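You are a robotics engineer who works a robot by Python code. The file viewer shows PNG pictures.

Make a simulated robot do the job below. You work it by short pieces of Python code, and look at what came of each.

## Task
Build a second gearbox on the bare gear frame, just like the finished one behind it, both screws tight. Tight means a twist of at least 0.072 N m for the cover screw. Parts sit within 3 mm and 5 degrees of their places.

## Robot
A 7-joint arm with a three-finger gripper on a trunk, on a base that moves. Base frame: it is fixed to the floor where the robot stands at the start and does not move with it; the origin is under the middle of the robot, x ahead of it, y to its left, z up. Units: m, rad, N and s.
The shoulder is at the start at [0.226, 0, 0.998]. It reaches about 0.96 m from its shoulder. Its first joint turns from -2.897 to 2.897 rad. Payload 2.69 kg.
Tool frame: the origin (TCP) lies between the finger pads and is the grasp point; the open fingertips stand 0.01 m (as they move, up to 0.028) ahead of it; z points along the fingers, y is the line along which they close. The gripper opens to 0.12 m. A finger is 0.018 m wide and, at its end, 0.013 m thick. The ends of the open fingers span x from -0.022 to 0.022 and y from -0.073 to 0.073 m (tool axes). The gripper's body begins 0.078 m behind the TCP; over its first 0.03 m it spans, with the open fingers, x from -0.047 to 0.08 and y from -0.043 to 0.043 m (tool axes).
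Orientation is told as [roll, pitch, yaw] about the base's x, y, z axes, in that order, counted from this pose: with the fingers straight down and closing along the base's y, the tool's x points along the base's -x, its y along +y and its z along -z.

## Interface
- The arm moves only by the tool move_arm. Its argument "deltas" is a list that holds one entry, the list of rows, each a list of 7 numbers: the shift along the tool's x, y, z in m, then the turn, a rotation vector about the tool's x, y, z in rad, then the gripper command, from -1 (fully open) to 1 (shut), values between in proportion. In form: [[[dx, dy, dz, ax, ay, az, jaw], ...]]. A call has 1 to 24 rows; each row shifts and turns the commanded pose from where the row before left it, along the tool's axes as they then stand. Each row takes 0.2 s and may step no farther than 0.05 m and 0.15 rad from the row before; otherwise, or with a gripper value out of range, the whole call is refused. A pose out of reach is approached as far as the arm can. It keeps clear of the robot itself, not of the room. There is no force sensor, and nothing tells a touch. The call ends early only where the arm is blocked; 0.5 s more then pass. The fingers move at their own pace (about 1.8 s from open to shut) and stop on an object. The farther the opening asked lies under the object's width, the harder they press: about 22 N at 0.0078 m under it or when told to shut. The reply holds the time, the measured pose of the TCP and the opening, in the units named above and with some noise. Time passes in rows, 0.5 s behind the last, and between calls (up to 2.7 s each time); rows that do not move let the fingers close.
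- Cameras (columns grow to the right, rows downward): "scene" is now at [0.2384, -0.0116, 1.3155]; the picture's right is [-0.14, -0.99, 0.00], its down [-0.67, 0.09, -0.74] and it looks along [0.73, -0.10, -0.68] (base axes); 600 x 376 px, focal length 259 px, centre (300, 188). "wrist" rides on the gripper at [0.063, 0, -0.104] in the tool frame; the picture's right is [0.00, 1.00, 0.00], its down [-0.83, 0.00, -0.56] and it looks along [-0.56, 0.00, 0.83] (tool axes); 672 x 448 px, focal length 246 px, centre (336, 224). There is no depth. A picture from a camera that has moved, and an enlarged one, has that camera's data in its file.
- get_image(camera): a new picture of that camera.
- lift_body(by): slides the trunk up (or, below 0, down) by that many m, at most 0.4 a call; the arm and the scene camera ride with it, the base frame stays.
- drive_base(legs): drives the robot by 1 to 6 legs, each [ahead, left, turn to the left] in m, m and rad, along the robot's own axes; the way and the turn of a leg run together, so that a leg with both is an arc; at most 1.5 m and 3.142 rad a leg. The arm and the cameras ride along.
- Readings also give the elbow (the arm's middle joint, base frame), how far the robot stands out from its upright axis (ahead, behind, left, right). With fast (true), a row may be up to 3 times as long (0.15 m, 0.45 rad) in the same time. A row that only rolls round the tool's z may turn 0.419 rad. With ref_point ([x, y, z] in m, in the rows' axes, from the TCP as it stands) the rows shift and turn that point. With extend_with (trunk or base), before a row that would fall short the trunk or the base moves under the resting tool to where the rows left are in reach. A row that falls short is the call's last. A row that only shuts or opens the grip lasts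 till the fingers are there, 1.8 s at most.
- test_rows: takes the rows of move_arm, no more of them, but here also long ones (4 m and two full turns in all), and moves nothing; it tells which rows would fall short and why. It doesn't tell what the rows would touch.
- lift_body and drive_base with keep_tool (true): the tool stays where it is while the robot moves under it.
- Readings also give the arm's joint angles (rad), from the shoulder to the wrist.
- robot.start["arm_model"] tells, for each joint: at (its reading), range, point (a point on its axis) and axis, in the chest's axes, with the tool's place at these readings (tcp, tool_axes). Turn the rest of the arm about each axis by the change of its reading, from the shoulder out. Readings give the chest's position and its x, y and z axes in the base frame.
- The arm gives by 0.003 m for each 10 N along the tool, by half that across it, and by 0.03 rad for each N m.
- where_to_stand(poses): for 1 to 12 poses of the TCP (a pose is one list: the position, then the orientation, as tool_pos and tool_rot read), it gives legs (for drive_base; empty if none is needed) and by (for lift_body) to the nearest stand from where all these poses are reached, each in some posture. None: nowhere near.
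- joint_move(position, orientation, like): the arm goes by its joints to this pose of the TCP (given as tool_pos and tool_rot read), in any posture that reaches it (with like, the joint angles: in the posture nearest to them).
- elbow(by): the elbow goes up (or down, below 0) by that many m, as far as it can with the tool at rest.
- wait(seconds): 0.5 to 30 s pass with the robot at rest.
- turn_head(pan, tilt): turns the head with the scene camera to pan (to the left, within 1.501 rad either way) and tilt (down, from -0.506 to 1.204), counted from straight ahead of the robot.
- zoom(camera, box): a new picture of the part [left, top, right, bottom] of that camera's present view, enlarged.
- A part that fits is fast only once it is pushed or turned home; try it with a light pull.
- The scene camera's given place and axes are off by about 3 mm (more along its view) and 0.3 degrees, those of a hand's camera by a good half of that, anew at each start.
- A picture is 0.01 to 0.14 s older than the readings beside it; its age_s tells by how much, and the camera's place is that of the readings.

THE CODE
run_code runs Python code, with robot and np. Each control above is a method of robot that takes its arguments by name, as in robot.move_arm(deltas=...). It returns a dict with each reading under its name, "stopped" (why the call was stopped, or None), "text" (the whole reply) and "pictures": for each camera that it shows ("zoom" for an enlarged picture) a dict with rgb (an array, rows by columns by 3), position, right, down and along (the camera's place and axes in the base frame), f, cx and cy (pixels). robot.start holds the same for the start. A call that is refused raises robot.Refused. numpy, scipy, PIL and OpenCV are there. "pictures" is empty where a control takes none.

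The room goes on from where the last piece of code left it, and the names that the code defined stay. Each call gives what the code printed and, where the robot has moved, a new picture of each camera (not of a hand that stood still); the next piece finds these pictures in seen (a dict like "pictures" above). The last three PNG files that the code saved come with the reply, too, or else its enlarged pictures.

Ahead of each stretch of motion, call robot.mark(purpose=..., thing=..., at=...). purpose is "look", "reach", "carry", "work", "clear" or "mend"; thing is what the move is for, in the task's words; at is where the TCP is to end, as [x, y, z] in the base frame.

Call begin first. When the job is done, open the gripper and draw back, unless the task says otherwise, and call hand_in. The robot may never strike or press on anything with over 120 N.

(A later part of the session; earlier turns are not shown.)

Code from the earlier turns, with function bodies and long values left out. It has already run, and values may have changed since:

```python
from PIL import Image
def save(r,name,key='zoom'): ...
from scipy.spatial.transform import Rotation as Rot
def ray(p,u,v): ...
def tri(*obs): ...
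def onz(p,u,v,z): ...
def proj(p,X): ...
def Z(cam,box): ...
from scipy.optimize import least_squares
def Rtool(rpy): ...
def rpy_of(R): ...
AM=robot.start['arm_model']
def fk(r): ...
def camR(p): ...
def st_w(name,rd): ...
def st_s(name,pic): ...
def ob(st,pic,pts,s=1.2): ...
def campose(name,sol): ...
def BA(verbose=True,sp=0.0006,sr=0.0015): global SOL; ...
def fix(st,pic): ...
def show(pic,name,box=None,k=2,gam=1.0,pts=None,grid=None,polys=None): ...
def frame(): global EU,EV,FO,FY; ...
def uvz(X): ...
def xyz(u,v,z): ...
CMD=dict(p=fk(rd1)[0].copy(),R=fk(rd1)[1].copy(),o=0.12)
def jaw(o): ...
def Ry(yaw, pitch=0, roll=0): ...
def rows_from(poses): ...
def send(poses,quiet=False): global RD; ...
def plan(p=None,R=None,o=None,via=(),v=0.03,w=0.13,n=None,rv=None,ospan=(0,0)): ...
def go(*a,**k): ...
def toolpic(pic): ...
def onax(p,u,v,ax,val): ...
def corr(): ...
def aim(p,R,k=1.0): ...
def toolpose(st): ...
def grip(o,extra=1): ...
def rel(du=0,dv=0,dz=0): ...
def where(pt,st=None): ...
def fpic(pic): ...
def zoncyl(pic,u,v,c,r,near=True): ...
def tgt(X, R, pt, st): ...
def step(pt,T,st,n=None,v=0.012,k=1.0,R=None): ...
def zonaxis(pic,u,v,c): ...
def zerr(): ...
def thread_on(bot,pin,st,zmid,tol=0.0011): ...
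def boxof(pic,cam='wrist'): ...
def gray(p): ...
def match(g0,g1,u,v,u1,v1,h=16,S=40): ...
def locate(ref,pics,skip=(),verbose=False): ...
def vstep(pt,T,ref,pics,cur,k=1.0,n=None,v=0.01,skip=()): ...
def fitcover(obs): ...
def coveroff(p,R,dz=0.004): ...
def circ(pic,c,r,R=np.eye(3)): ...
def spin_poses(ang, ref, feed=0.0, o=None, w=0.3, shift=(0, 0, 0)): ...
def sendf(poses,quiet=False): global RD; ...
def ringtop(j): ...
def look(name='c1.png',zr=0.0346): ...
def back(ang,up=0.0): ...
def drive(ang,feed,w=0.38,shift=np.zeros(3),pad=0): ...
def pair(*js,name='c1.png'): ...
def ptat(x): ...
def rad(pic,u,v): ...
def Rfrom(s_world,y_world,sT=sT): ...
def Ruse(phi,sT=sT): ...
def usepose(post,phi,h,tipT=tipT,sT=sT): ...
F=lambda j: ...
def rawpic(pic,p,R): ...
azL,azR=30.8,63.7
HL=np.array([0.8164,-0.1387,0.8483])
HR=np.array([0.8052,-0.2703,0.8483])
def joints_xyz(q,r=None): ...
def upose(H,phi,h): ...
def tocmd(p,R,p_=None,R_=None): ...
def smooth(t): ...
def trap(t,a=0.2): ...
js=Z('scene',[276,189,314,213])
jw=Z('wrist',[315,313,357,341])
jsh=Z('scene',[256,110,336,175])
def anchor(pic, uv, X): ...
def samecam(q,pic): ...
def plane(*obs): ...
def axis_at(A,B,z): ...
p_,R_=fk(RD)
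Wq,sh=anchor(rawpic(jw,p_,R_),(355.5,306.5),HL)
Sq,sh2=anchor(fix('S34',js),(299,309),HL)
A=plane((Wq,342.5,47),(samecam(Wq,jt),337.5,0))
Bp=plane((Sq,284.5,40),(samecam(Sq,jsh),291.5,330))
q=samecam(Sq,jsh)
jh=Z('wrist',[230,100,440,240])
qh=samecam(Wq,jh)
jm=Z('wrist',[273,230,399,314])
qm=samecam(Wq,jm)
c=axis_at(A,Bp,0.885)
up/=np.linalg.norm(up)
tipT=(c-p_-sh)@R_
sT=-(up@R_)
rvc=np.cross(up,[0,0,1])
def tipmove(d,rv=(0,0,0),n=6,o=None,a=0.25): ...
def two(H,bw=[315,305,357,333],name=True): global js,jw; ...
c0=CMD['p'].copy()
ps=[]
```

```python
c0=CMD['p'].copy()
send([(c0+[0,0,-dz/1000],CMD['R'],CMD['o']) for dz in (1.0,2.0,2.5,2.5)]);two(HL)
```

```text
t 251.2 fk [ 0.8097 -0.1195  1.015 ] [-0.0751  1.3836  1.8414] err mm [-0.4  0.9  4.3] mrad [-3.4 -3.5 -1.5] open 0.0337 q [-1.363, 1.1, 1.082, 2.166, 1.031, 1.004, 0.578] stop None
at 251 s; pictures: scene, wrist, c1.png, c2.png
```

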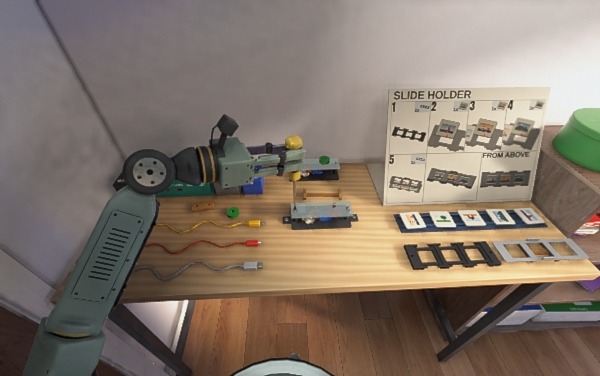

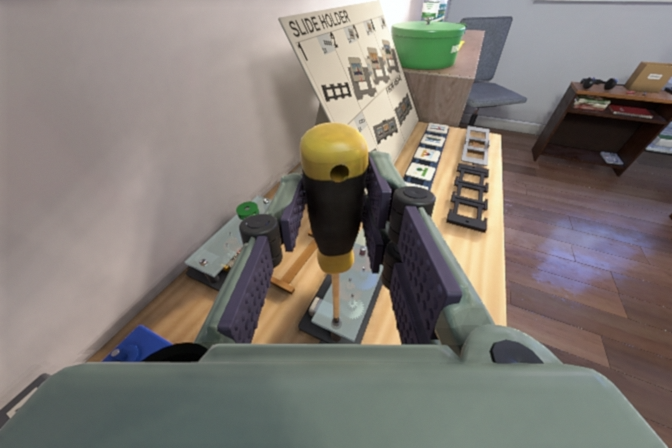

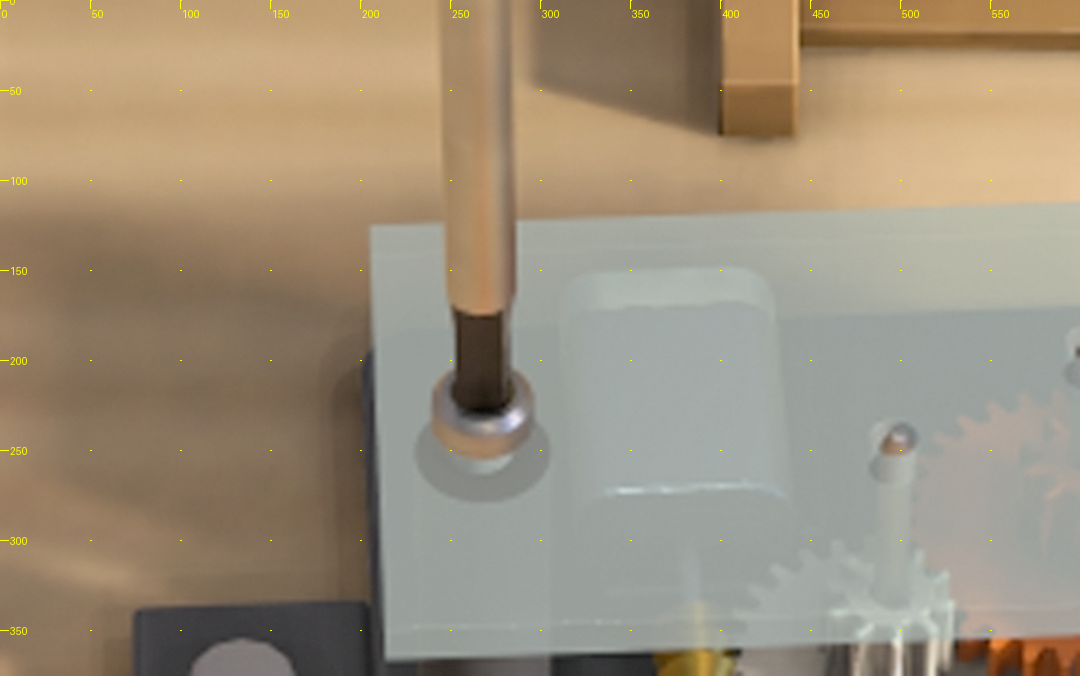

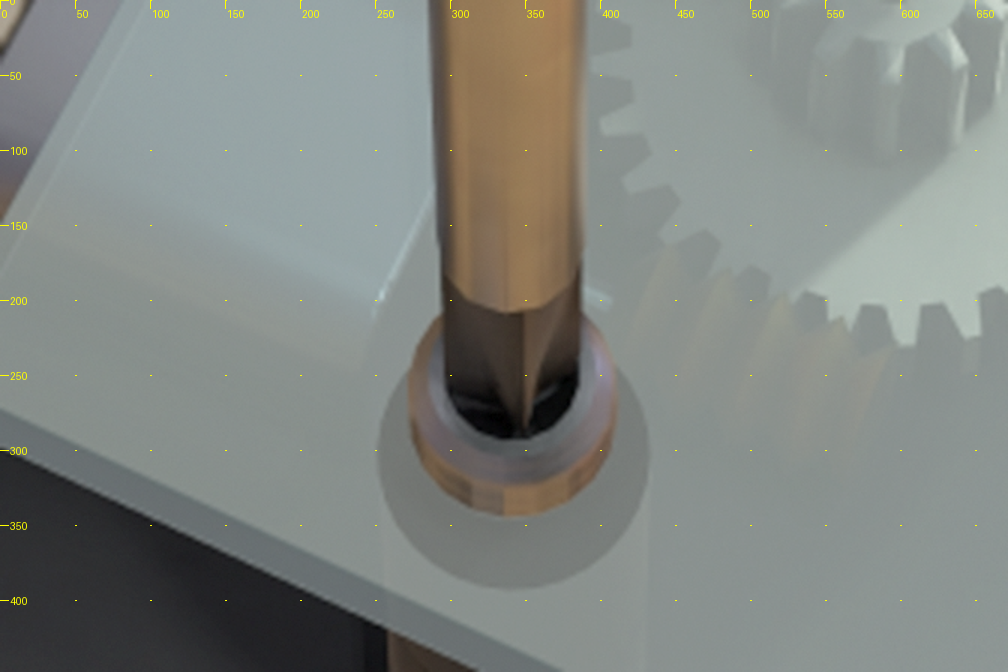

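```python
def facets(name='c3.png'):
    global jh
    jh=Z('wrist',[290,145,380,205]);show(jh,name,k=1.2,grid=50,gam=0.7)
facets('c0.png');jh0=jh;jw0=jw;js0=js
c0=CMD['p']+CMD['R']@tipT
ps=[(CMD['p'],CMD['R'],0.030)]+tipmove([0,0,-0.0002],[0,0,-np.radians(25)],n=8,o=0.030)
send(ps+[ps[-1]]);two(HL);facets()
Image.fromarray(np.hstack([(255*(j['rgb'][:,100:572]/255.)**0.7).astype(np.uint8) for j in (jh0,jh)])).save('c3.png')
```

```text
t 253.4 fk [ 0.818  -0.119   1.0141] [-0.0642  1.3883  1.4124] err mm [-0.5  0.4  3.6] mrad [-8.8  1.  -4.9] open 0.0337 q [-1.105, 1.131, 0.995, 1.799, 0.733, 1.401, 0.906] stop None
at 253 s; pictures: scene, wrist, c1.png, c2.png, c3.png
```

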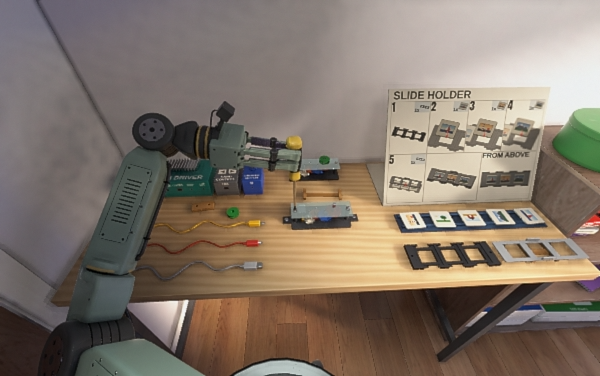

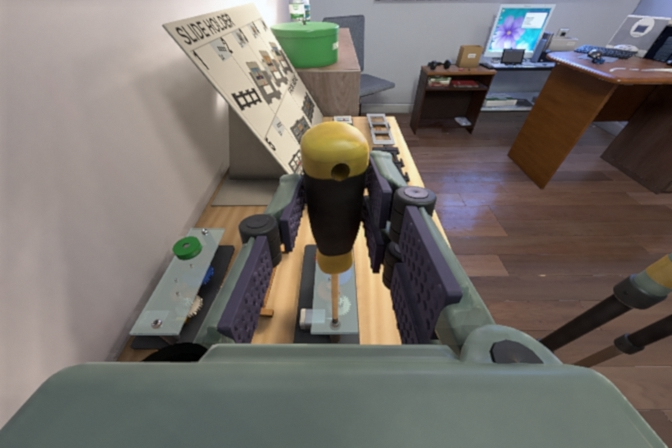

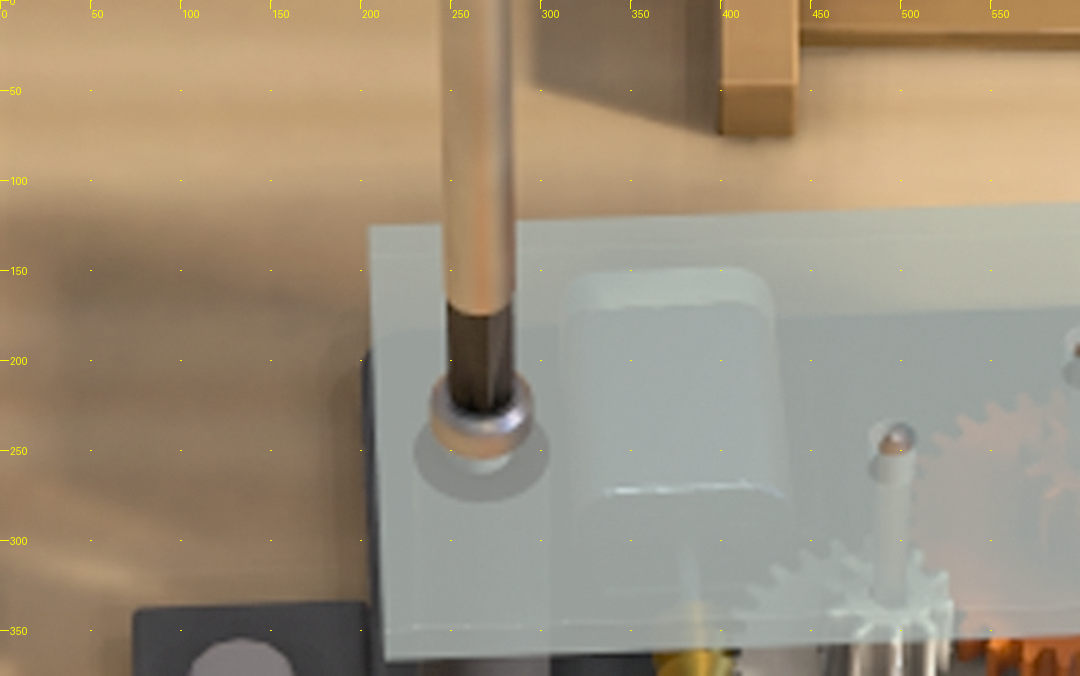

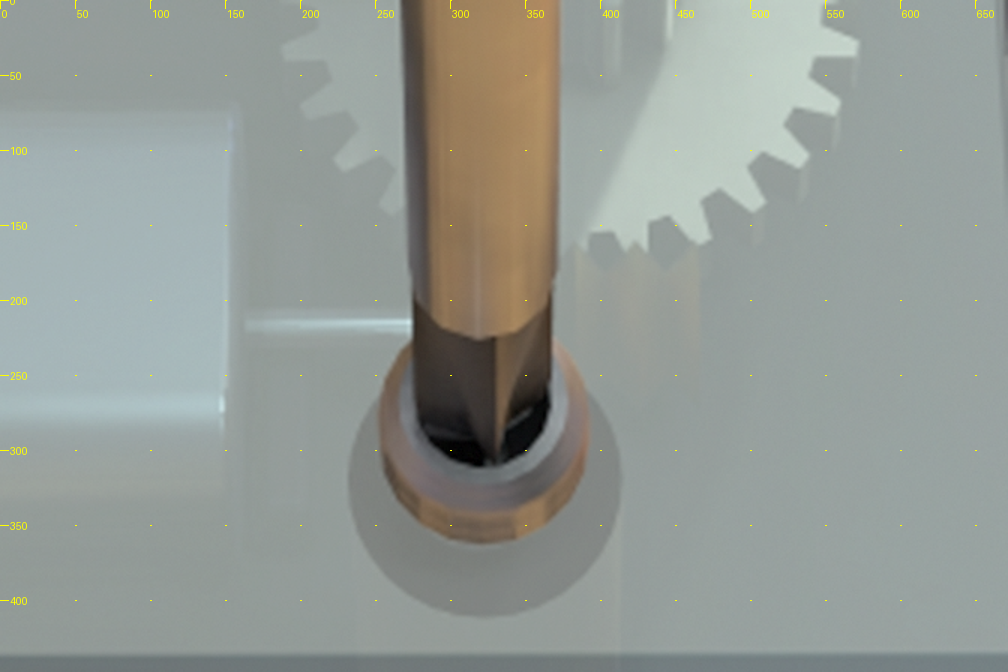

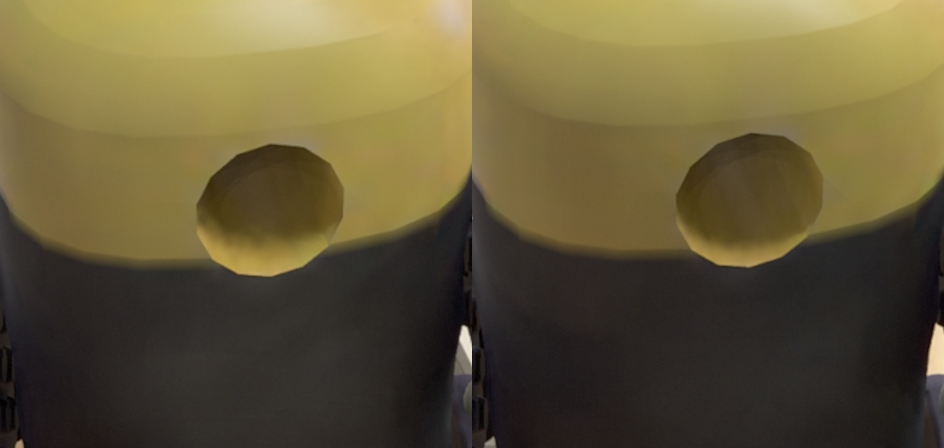

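```python
jh1=jh;jw1=jw
ps=tipmove([0,0,-0.0003],[0,0,-np.radians(22)],n=7,o=0.030)
send(ps+[ps[-1]]);two(HL);facets()
Image.fromarray(np.hstack([(255*(j['rgb'][:,100:572]/255.)**0.7).astype(np.uint8) for j in (jh1,jh)])).save('c3.png')
print(joints_xyz(RD['joint angles']).round(3))
```

```text
t 255.1 fk [ 0.8256 -0.1218  1.0159] [-0.0598  1.3826  1.0366] err mm [ 0.  -0.4  5.7] mrad [-2.6  2.  -1.1] open 0.0337 q [-0.876, 1.229, 0.981, 1.477, 0.572, 1.747, 1.089] stop None
[[ 0.376 -0.075  1.099]
 [ 0.376 -0.075  0.999]
 [ 0.442  0.004  0.963]
 [ 0.62   0.172  0.897]
 [ 0.733  0.162  0.94 ]
 [ 0.931  0.084  1.06 ]
 [ 0.9    0.023  1.047]
 [ 0.826 -0.122  1.016]]
at 255 s; pictures: scene, wrist, c1.png, c2.png, c3.png
```

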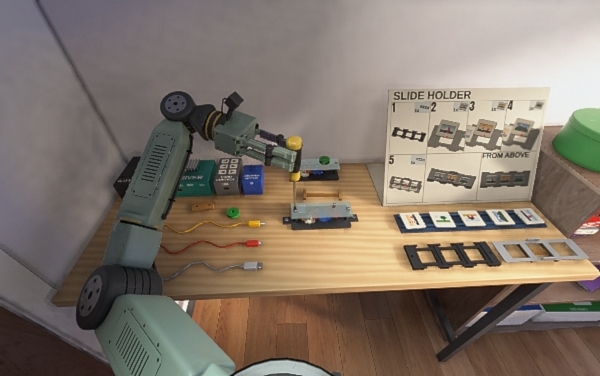

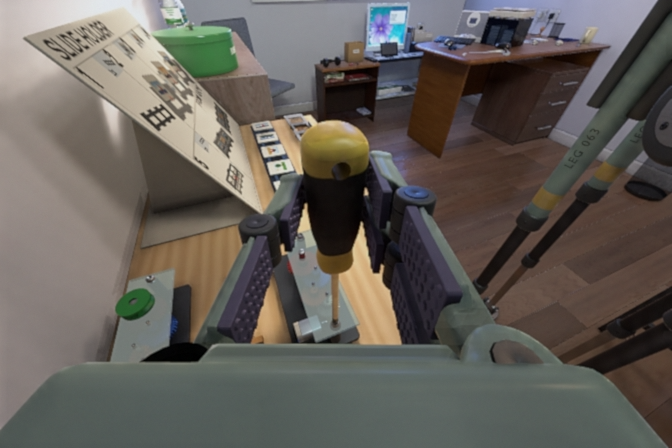

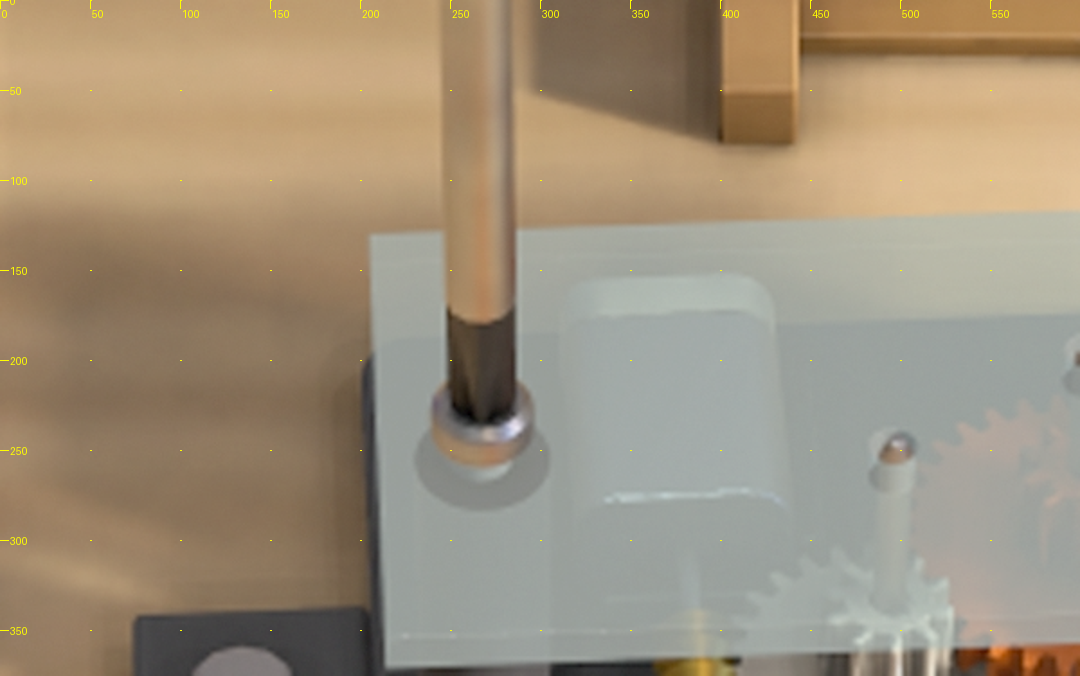

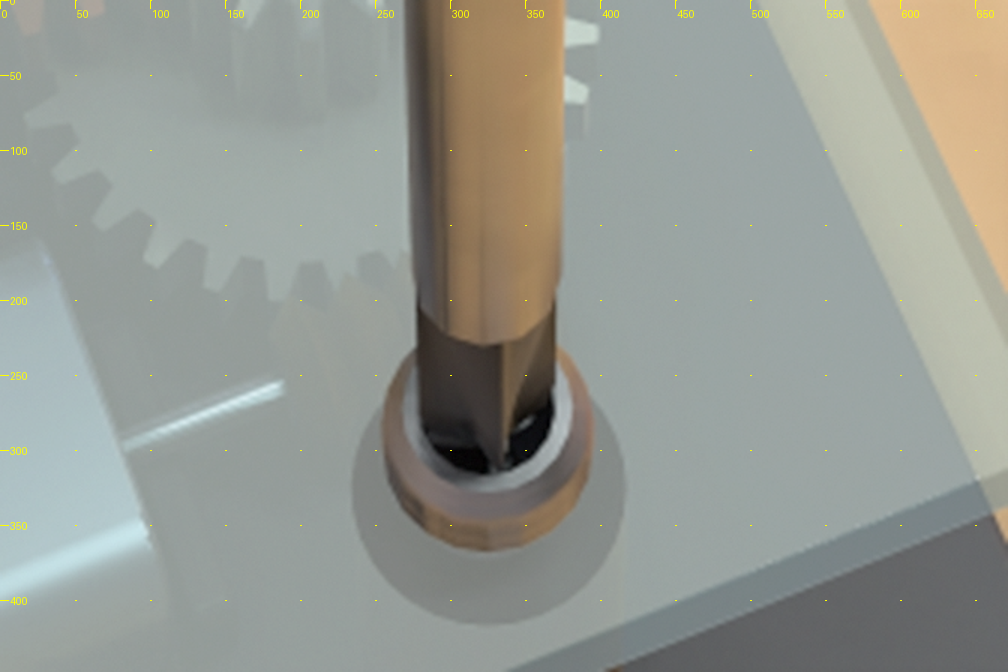

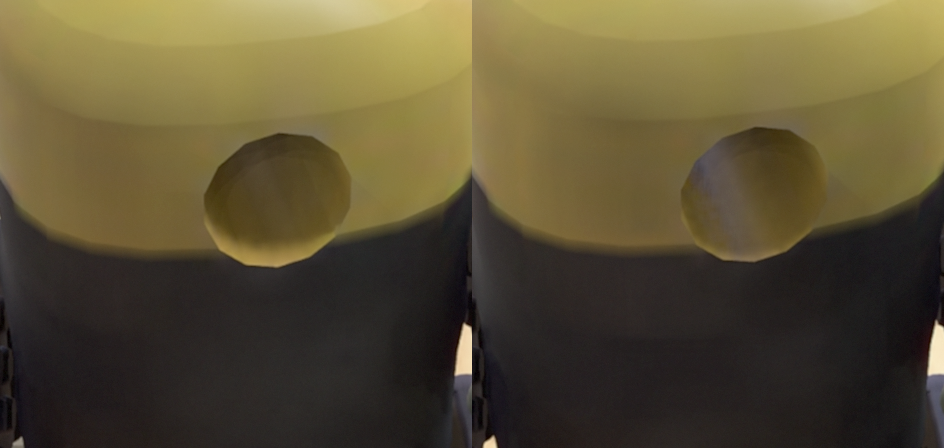

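```python
print(RD['text'])
RNG=np.array(AM['range'])
def fkq(q,chest=None):
    r=dict(RD);r['joint angles']=list(q)
    if chest is not None: r['chest position']=chest
    return fk(r)
def ik(p,R,q0,ez=None,chest=None):
    r=dict(RD)
    if chest is not None: r['chest position']=chest
    def f(q):
        a,b=fkq(q,chest);e=np.r_[(a-p)*1000,Rot.from_matrix(b@R.T).as_rotvec()*300,(q-q0)*0.05]
        if ez is not None: e=np.r_[e,(joints_xyz(q,r)[3,2]-ez)*100]
        return e
    s=least_squares(f,np.clip(q0,RNG[:,0]+1e-3,RNG[:,1]-1e-3),bounds=(RNG[:,0],RNG[:,1]));return s.x,np.abs(s.fun[:6]).max(),joints_xyz(s.x,r)
p_,R_=fk(RD);c=p_+R_@tipT;q0=np.array(RD['joint angles'])
for dphi in (0,-20,-30,20,45,60,75,90):
    R=Rot.from_rotvec([0,0,np.radians(dphi)]).as_matrix()@R_
    for ez in (0.95,1.05,1.15):
        q,e,J=ik(c-R@tipT,R,q0,ez);print(dphi,ez,q.round(2),'err %.2f'%e,J[3].round(2),J[5].round(2))
je=Z('scene',[20,200,260,360]);show(je,'c1.png',k=1.8)
```

```text
t: 255.1
tool_pos: [0.8249, -0.1211, 1.0143]
tool_rot: [-0.062, 1.384, 1.034]
opening: 0.0337
joint angles: [-0.876, 1.229, 0.981, 1.477, 0.572, 1.747, 1.089]
elbow: [0.6223, 0.1731, 0.8944]
joints allow a turn about the tool's z of: [2.094, -4.887]
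trunk travel left (down, up): [-0.575, 0.038]
robot x, y, heading: [0.1515, -0.0742, -0.0]
stands out: [0.841, 0.306, 0.323, 0.306]
chest position: [0.2765, -0.0745, 0.9987]
chest axes: [[1.0, -0.0001, 0.0005], [0.0001, 1.0, 0.0], [-0.0005, 0.0, 1.0]]
head pan, tilt: [-0.14, 0.744]
0 0.95 [-0.97  1.4   1.22  1.48  0.38  1.66  1.26] err 0.00 [0.61 0.2  0.95] [0.93 0.08 1.06]
0 1.05 [-1.02  1.71  1.57  1.48  0.05  1.59  1.57] err 0.00 [0.59 0.21 1.05] [0.93 0.08 1.06]
0 1.15 [-0.95  2.04  1.96  1.48 -0.31  1.64  1.9 ] err 0.00 [0.59 0.17 1.15] [0.93 0.08 1.06]
-20 0.95 [-0.73  1.46  1.24  1.2   0.31  2.01  1.37] err 0.73 [0.67 0.14 0.97] [1.   0.03 1.06]
-20 1.05 [-0.77  1.72  1.62  1.19  0.04  1.97  1.65] err 0.00 [0.66 0.15 1.05] [1.   0.03 1.06]
-20 1.15 [-0.66  2.03  2.14  1.19 -0.3   2.01  2.  ] err 0.23 [0.66 0.11 1.14] [1.   0.03 1.06]
-30 0.95 [-0.72  1.72  1.63  1.21  0.05  2.01  1.69] err 20.14 [0.67 0.13 1.05] [ 1.   -0.    1.06]
-30 1.05 [-0.72  1.77  1.7   1.21  0.01  2.01  1.74] err 19.80 [0.67 0.13 1.07] [ 1.   -0.    1.06]
-30 1.15 [-0.71  1.82  1.76  1.21 -0.03  2.01  1.79] err 19.71 [0.67 0.13 1.08] [ 1.   -0.    1.06]
20 0.95 [-1.22  1.41  1.27  1.77  0.42  1.27  1.18] err 0.00 [0.53 0.25 0.95] [0.85 0.11 1.06]
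20 1.05 [-1.27  1.71  1.53  1.77  0.06  1.19  1.49] err 0.00 [0.52 0.26 1.05] [0.85 0.11 1.06]
20 1.15 [-1.24  2.03  1.8   1.77 -0.32  1.24  1.83] err 0.00 [0.52 0.22 1.15] [0.85 0.11 1.06]
45 0.95 [-1.48  1.41  1.31  2.14  0.64  0.78  0.9 ] err 0.00 [0.44 0.28 0.95] [0.74 0.1  1.06]
45 1.05 [-1.53  1.7   1.47  2.14  0.16  0.67  1.32] err 0.00 [0.43 0.28 1.05] [0.74 0.1  1.06]
45 1.15 [-1.53  2.01  1.64  2.14 -0.39  0.7   1.8 ] err 0.00 [0.42 0.25 1.15] [0.74 0.1  1.06]
60 0.95 [-1.58  1.41  1.3   2.35  1.04  0.54  0.46] err 0.00 [0.41 0.28 0.95] [0.68 0.07 1.06]
60 1.05 [-1.64  1.7   1.43  2.35  0.44  0.34  0.98] err 0.00 [0.39 0.28 1.05] [0.68 0.07 1.06]
60 1.15 [-1.66  2.    1.55  2.35 -0.56  0.36  1.89] err 0.00 [0.38 0.25 1.15] [0.68 0.07 1.06]
75 0.95 [-1.61  1.41  1.29  2.54  1.82  0.52 -0.37] err 0.00 [0.4  0.28 0.95] [0.63 0.03 1.06]
75 1.05 [-1.68  1.69  1.38  2.54  1.96  0.24 -0.62] err 0.00 [0.37 0.28 1.05] [0.63 0.03 1.06]
75 1.15 [-1.71  1.9   1.43  2.54  2.86  0.08 -1.6 ] err 0.44 [0.36 0.27 1.12] [0.63 0.03 1.06]
90 0.95 [-1.47  1.4   1.21  2.57  2.19  0.79 -0.8 ] err 28.03 [0.44 0.28 0.95] [ 0.63 -0.01  1.08]
90 1.05 [-1.57  1.69  1.3   2.57  2.35  0.56 -1.11] err 28.02 [0.41 0.28 1.05] [ 0.63 -0.01  1.08]
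90 1.15 [-1.64  1.99  1.38  2.57  2.77  0.38 -1.68] err 27.99 [0.39 0.25 1.15] [ 0.63 -0.01  1.08]
at 255 s; pictures: c1.png
```

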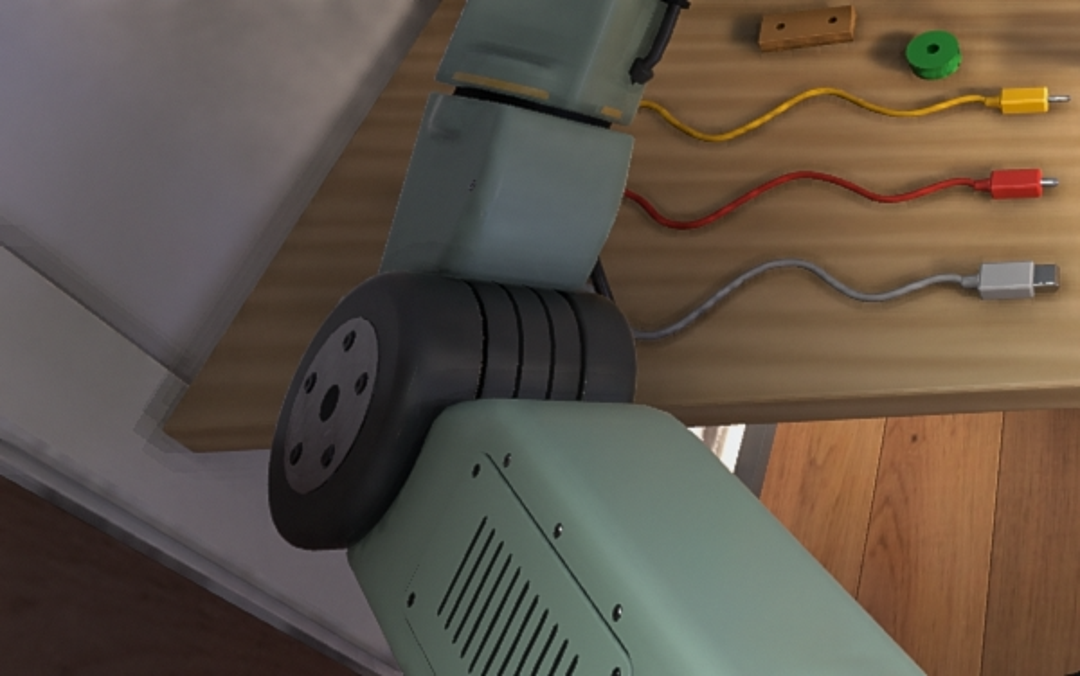

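```python
jh2=jh
RD=robot.elbow(by=0.11);print(RD['text'])
p_,R_=fk(RD);print(((p_-CMD['p'])*1000).round(1),(Rot.from_matrix(R_@CMD['R'].T).as_rotvec()*1000).round(1))
two(HL);facets()
Image.fromarray(np.hstack([(255*(j['rgb'][:,100:572]/255.)**0.7).astype(np.uint8) for j in (jh2,jh)])).save('c3.png')
```

```text
t: 256.3
tool_pos: [0.8256, -0.1217, 1.0136]
tool_rot: [-0.069, 1.387, 1.026]
opening: 0.034
joint angles: [-1.011, 1.55, 1.428, 1.478, 0.215, 1.607, 1.447]
elbow: [0.5979, 0.2109, 1.0083]
trunk travel left (down, up): [-0.575, 0.038]
robot x, y, heading: [0.1515, -0.0742, -0.0]
stands out: [0.836, 0.306, 0.353, 0.306]
chest position: [0.2758, -0.0749, 1.011]
chest axes: [[1.0, -0.0001, 0.0008], [0.0001, 1.0, 0.0], [-0.0008, 0.0, 1.0]]
head pan, tilt: [-0.14, 0.744]
[ 0.2 -0.6  4.8] [-6.1  2.4 -1.9]
at 256 s; pictures: scene, wrist, c1.png, c2.png, c3.png
```

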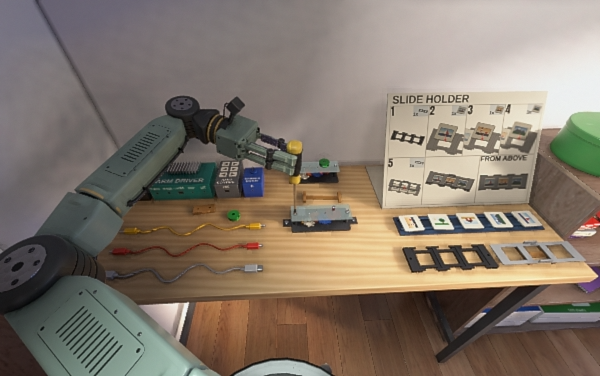

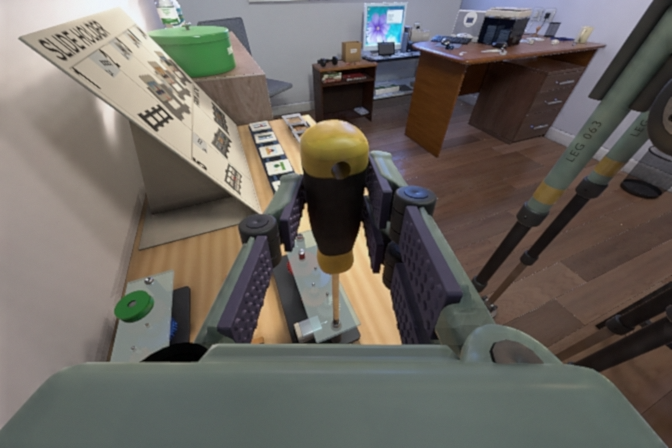

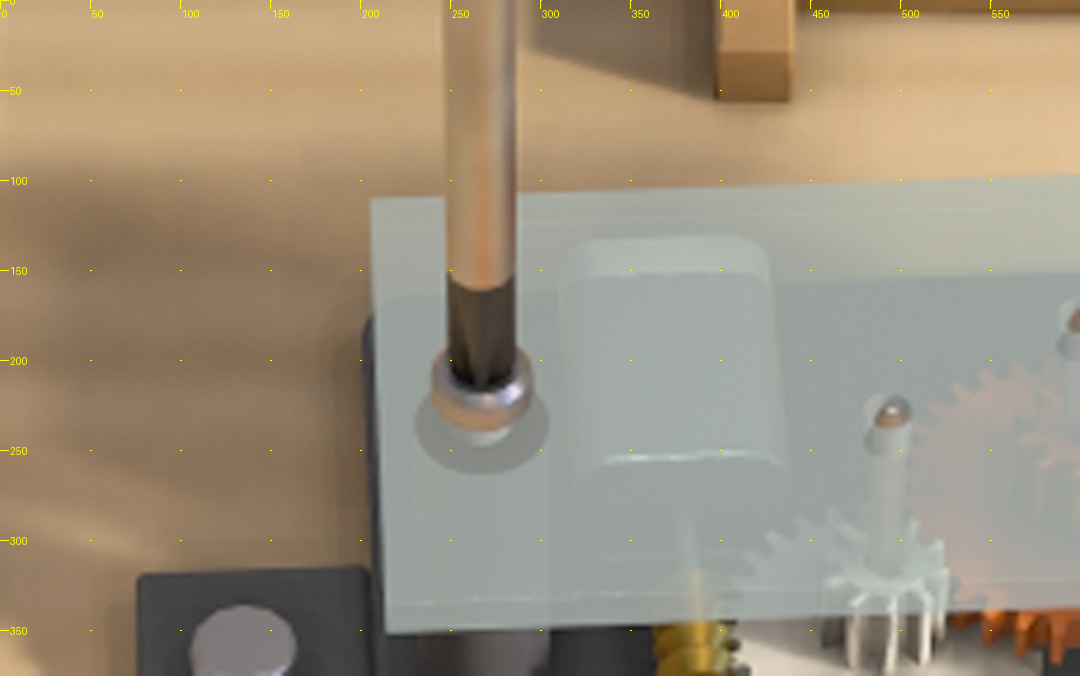

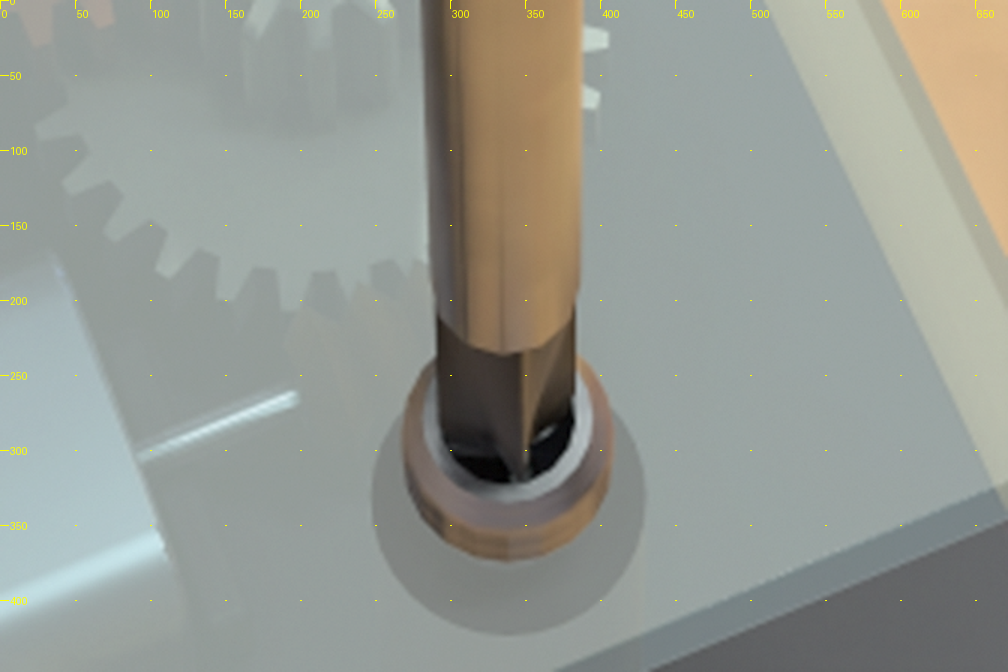

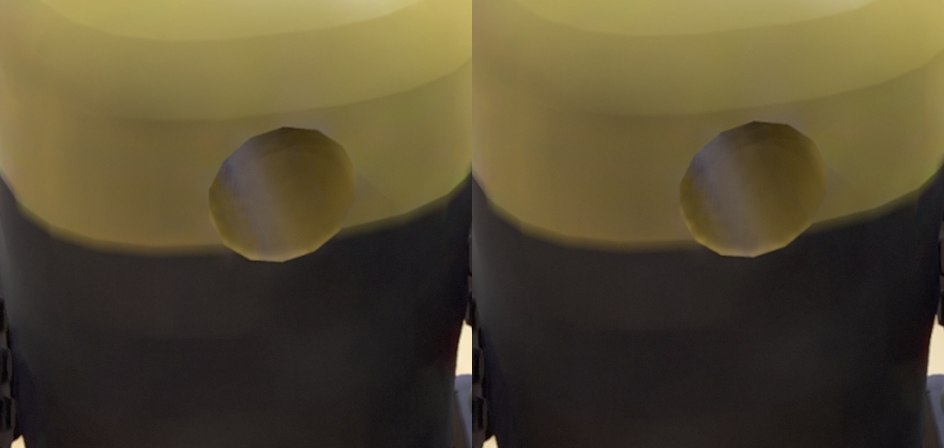

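```python
def hpic(): return Z('wrist',[285,135,387,203]),Z('wrist',[315,305,357,333])
h3=hpic();jh3=jh
ps=tipmove([0,0,-0.0018],[0,0,-np.radians(14)],n=6,o=0.030,a=0.15)
send(ps+[ps[-1]]);two(HL);facets();h4=hpic()
Image.fromarray(np.hstack([(255*(j['rgb'][:,:]/255.)**0.7).astype(np.uint8) for j in (h3[0],h4[0])])).save('c3.png')
print(joints_xyz(RD['joint angles']).round(3))
```

```text
t 257.9 fk [ 0.8284 -0.1232  1.0135] [-0.0776  1.3887  0.7772] err mm [-1.   0.9  5.1] mrad [-8.6  4.5  1.4] open 0.034 q [-0.841, 1.552, 1.419, 1.283, 0.209, 1.868, 1.492] stop None
[[ 0.376 -0.075  1.109]
 [ 0.376 -0.075  1.009]
 [ 0.448  0.006  1.007]
 [ 0.642  0.17   1.008]
 [ 0.761  0.154  1.022]
 [ 0.98   0.052  1.056]
 [ 0.935 -0.     1.043]
 [ 0.828 -0.123  1.013]]
at 258 s; pictures: scene, wrist, c1.png, c2.png, c3.png
```

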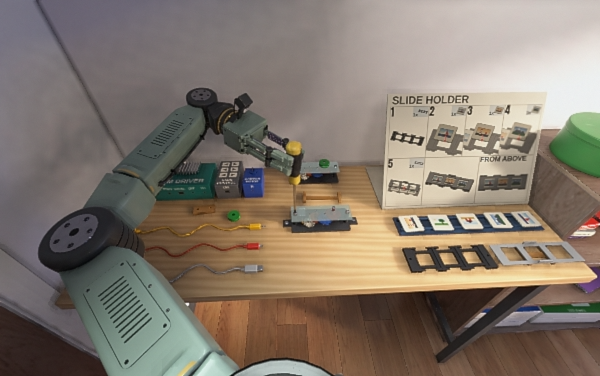

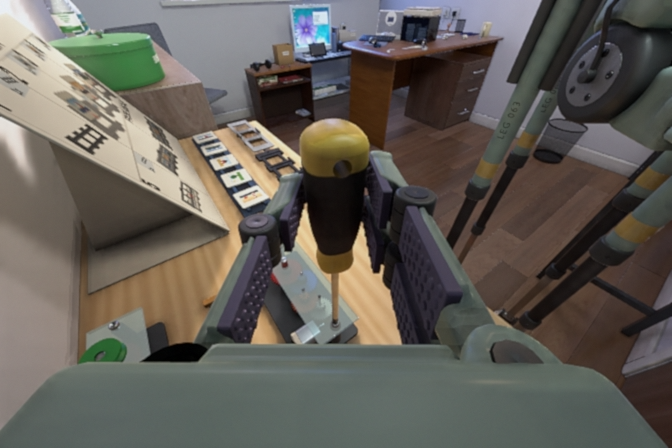

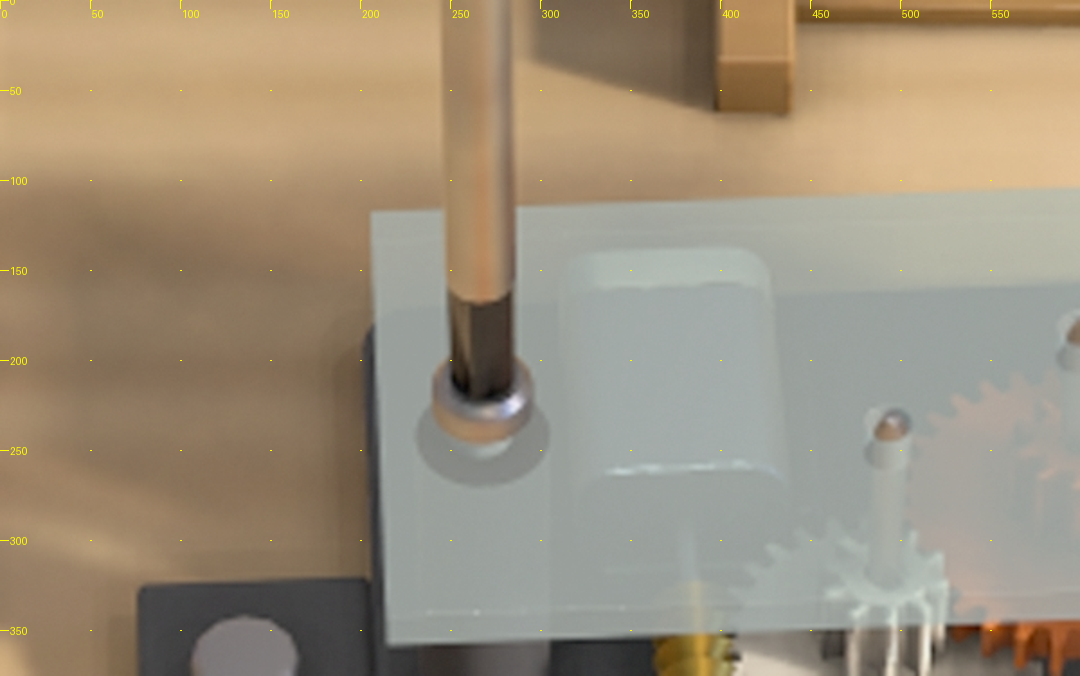

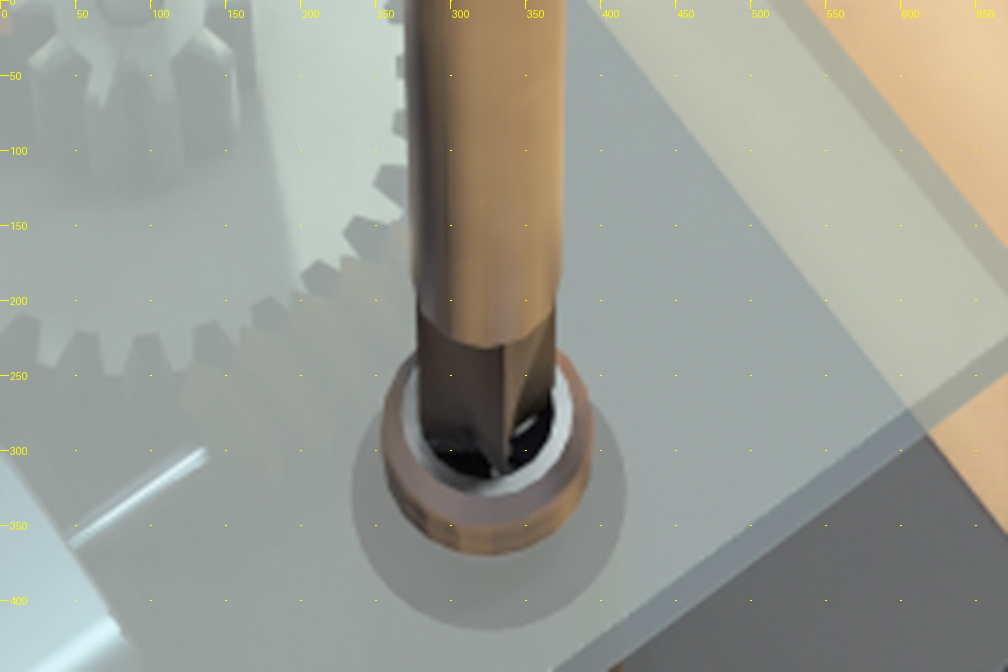

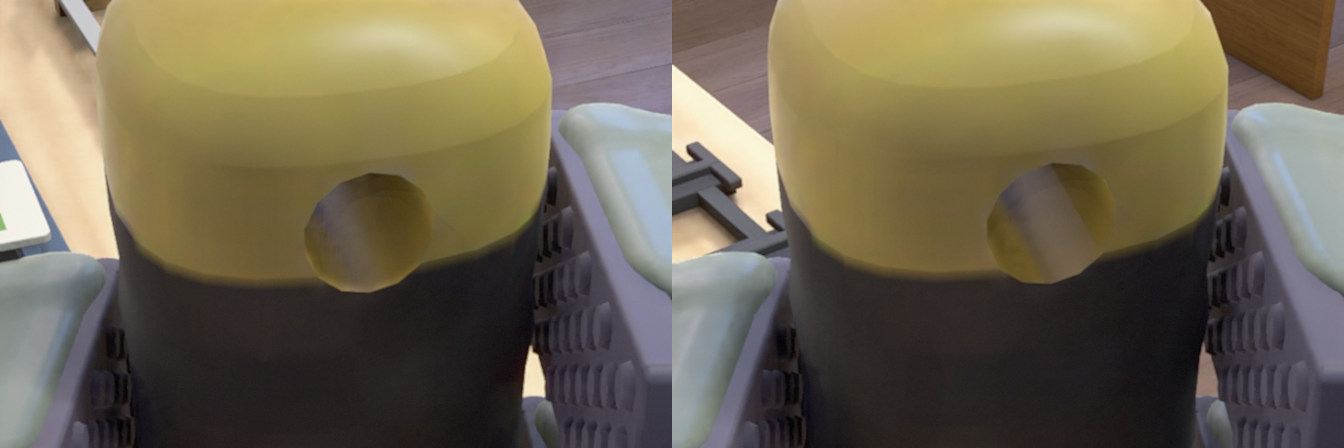

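```python
p_,R_=fk(RD)
# the bit sits in the head: update the tip's place in the hand (1.3 mm under the head's top)
Wq,sh=anchor(rawpic(h4[1],p_,R_),(325,276),HL);print('shift',sh*1000)
tipN=(HL-[0,0,0.0013]-p_-sh)@R_;print('tipT old',tipT,'new',tipN)
phi_now=np.degrees(np.arctan2(R_[1,2],R_[0,2]));print('phi',phi_now)
def sim(ps,q0,chest=None):
    q=np.array(q0);out=[]
    for p,R,o in ps:
        for _ in range(3):
            a,b=fkq(q,chest);Jm=np.zeros((6,7))
            for i in range(7):
                d=np.zeros(7);d[i]=1e-5;a2,b2=fkq(q+d,chest);Jm[:,i]=np.r_[a2-a,Rot.from_matrix(b2@b.T).as_rotvec()]/1e-5
            q=q+np.linalg.pinv(Jm)@np.r_[p-a,Rot.from_matrix(R@b.T).as_rotvec()]
        out.append(q.copy())
    return np.array(out)
for back in (0.08,0.12):
    c=p_+R_@tipN;tg=HR+[back,0,0.03];dphi=np.radians((azR-15-90)-phi_now)
    ps=[]
    for k in range(1,15):
        e=k/14;R=Rot.from_rotvec([0,0,dphi*e]).as_matrix()@R_;ps.append((c+(tg-c)*e-R@tipN,R,0))
    R1=ps[-1][1]
    for k in range(1,9):
        R=Rot.from_rotvec([0,0,-np.radians(10*k)]).as_matrix()@R1;ps.append((tg-[0,0,0.03]-R@tipN,R,0))
    Q=sim(ps,RD['joint angles']);print(back,np.degrees(dphi))
    for q in Q[[3,7,10,12,13,14,15,16,17,18,19,20,21]]: print(q.round(2),joints_xyz(q)[3].round(2))
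```

```text
shift [-0.8259 -0.3541  0.3533]
tipT old [-0.1614  0.002   0.051 ] new [-0.1607  0.0008  0.0486]
phi -130.94734013345848
0.08 89.64734013345848
[-1.07  1.56  1.42  1.62  0.24  1.32  1.37] [0.58 0.22 1.01]
[-1.24  1.63  1.44  1.99  0.3   0.69  1.2 ] [0.53 0.25 1.04]
[-1.28  1.85  1.49  2.23  0.32  0.13  1.02] [0.51 0.25 1.11]
[-1.23  2.11  1.54  2.35  0.21 -0.27  0.9 ] [0.51 0.21 1.19]
[-1.18  2.24  1.56  2.39  0.1  -0.45  0.86] [0.52 0.17 1.23]
[-1.17  2.01  1.61  2.31  0.32 -0.22  0.91] [0.54 0.21 1.16]
[-1.17  1.82  1.56  2.19  0.44  0.08  0.94] [0.54 0.23 1.1 ]
[-1.13  1.66  1.49  2.06  0.48  0.37  1.01] [0.56 0.23 1.04]
[-1.06  1.56  1.44  1.9   0.47  0.65  1.1 ] [0.58 0.22 1.01]
[-0.96  1.51  1.39  1.74  0.43  0.9   1.19] [0.61 0.2  0.99]
[-0.85  1.49  1.36  1.56  0.39  1.14  1.27] [0.64 0.17 0.99]
[-0.73  1.5   1.35  1.37  0.35  1.37  1.34] [0.67 0.14 0.99]
[-0.6   1.51  1.34  1.16  0.32  1.6   1.4 ] [0.69 0.1  1.  ]
0.12 89.64734013345848
[-1.04  1.56  1.42  1.58  0.24  1.34  1.38] [0.59 0.22 1.01]
[-1.19  1.63  1.44  1.91  0.3   0.71  1.21] [0.54 0.25 1.03]
[-1.21  1.83  1.51  2.13  0.32  0.17  1.03] [0.53 0.24 1.1 ]
[-1.15  2.08  1.59  2.23  0.23 -0.22  0.91] [0.54 0.2  1.18]
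[-1.09  2.21  1.63  2.26  0.13 -0.39  0.86] [0.54 0.17 1.22]
[-1.1   1.97  1.64  2.18  0.34 -0.16  0.92] [0.56 0.21 1.15]
[-1.09  1.79  1.57  2.06  0.45  0.14  0.96] [0.57 0.22 1.09]
[-1.05  1.64  1.49  1.92  0.48  0.44  1.04] [0.59 0.22 1.04]
[-0.97  1.55  1.43  1.75  0.46  0.71  1.13] [0.61 0.2  1.01]
[-0.87  1.51  1.39  1.57  0.42  0.97  1.22] [0.63 0.18 0.99]
[-0.76  1.5   1.36  1.38  0.38  1.22  1.3 ] [0.66 0.15 0.99]
[-0.62  1.52  1.35  1.15  0.35  1.47  1.38] [0.69 0.11 1.  ]
[-0.46  1.54  1.34  0.89  0.33  1.73  1.45] [0.71 0.06 1.01]
at 258 s; pictures: none, as the robot has not moved
```

```python
tipT=tipN.copy()
up_now=-(R_@sT);print('up by old sT',up_now)
back=0.10
c=p_+sh+R_@tipT                      # true tip
cc=CMD['p']+CMD['R']@tipT            # commanded tip (pressed about 3 mm deeper)
d=HR+[back,0,0.030]-c+[0,0,0.003]
dphi=np.radians((azR-15-90)-phi_now)
Bz=np.array([cc,cc+[0,0,0.045],cc+d*[0.6,0.6,1]+[0,0,0.004],cc+d])
ps=[(CMD['p']+[0,0,dz],CMD['R'],0.030) for dz in (0.003,)]
Bz[0]+=[0,0,0.003]
n=17
for k in range(1,n+1):
    t=k/n;e=float(trap(t,0.2));b=np.array([(1-e)**3,3*e*(1-e)**2,3*e*e*(1-e),e**3])
    er=float(trap((t-0.1)/0.9,0.2));R=Rot.from_rotvec([0,0,dphi*er]).as_matrix()@CMD['R']
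    ps.append((b@Bz-R@tipT,R,0.030))
for p,R,o in ps: print((p+R@tipT-cc+c-[0,0,0.003]).round(4),end=' ')
rows=rows_from(ps);print(max(np.linalg.norm(r[3:6]) for r in rows))
tr=robot.test_rows(deltas=[rows])['text'];print(tr)
if 'every row is in reach' in tr:
    robot.mark(purpose='carry',thing='screwdriver to the right cover screw',at=list(map(float,ps[-1][0]-[back,0,0.03])))
    r=send(ps)
    if not r['stopped']:
        pa,Ra=fk(RD)
        RD=robot.drive_base(legs=[[-back,0,0]]);print(RD['text'])
        p_,R_=fk(RD);Q=R_@Ra.T;print('moved',p_-pa,Rot.from_matrix(Q).as_rotvec())
        CMD['p']=p_+Q@(CMD['p']-pa);CMD['R']=Q@CMD['R']
        print('tip',p_+R_@tipT-HR)
```

```text
up by old sT [0.0037 0.0053 1.    ]
[ 0.8164 -0.1387  0.847 ] [ 0.8164 -0.1387  0.8483] [ 0.8167 -0.1391  0.8522] [ 0.8178 -0.1408  0.8579] [ 0.8206 -0.145   0.8644] [ 0.8248 -0.1511  0.8697] [ 0.8301 -0.1591  0.8739] [ 0.8365 -0.1684  0.877 ] [ 0.8436 -0.1791  0.8791] [ 0.8515 -0.1907  0.8805] [ 0.8598 -0.203   0.8812] [ 0.8684 -0.2158  0.8813] [ 0.8772 -0.2288  0.881 ] [ 0.886  -0.2418  0.8803] [ 0.8944 -0.2543  0.8795] [ 0.9005 -0.2633  0.8788] [ 0.904  -0.2686  0.8784] [ 0.9052 -0.2703  0.8783] 0.12783016756406104
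every row is in reach
t 261.8 fk [ 0.8921 -0.2578  1.0456] [-0.0643  1.3783  2.3498] err mm [-2.1  1.1  2.9] mrad [ 1.1  0.5 -3.7] open 0.034 q [-1.138, 2.173, 1.569, 2.314, 0.005, -0.394, 1.005] stop None
t: 263.4
tool_pos: [0.7939, -0.259, 1.0434]
tool_rot: [-0.068, 1.377, 2.343]
opening: 0.034
joint angles: [-1.136, 2.173, 1.569, 2.311, 0.007, -0.393, 1.005]
elbow: [0.4343, 0.1794, 1.2121]
trunk travel left (down, up): [-0.586, 0.028]
robot x, y, heading: [0.0536, -0.0752, -0.005]
stands out: [0.785, 0.306, 0.33, 0.306]
chest position: [0.1771, -0.074, 1.0073]
chest axes: [[1.0, 0.0, -0.0003], [0.0, 1.0, 0.0], [0.0003, 0.0, 1.0]]
head pan, tilt: [-0.14, 0.744]
moved [-0.098   0.0001 -0.0014] [ 0.0003 -0.0024 -0.0011]
tip [0.0027 0.0022 0.0289]
at 263 s; pictures: scene, wrist
```

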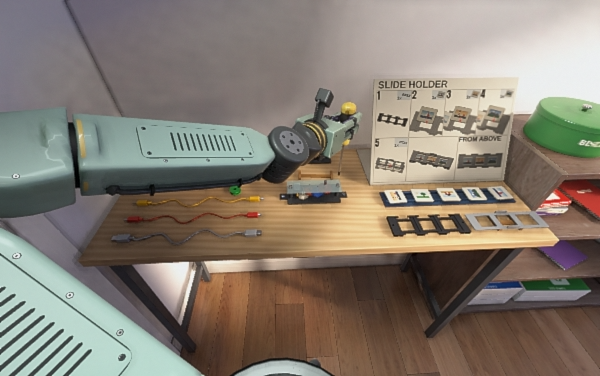

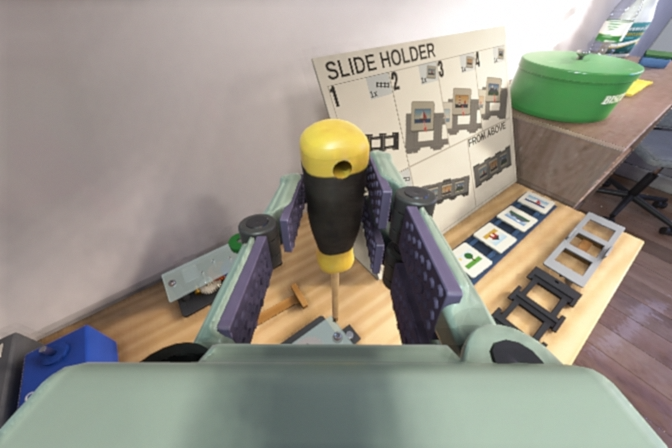

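```python
s0=robot.get_image(camera='scene')['pictures']['scene'];u=proj(s0,HR+[0,0,0.022]);print(u,s0['position'],s0['right'],s0['along'])
js=Z('scene',[round(u[0]-19),round(u[1]-12),round(u[0]+19),round(u[1]+12)]);show(js,'c1.png',k=1.8,grid=50,gam=0.7)
jw=Z('wrist',[315,315,357,343]);show(jw,'c2.png',k=1.5,grid=50,gam=0.8)
jsh=Z('scene',[290,95,400,200]);show(jsh,'c3.png',k=1.8,grid=50,gam=0.8)
jt=Z('wrist',[315,275,357,303])
```

```text
[340.787  177.9431] [ 0.2895 -0.0858  1.3261] [-0.1398 -0.9902  0.    ] [ 0.7292 -0.1029 -0.6765]
at 263 s; pictures: c1.png, c2.png, c3.png
```

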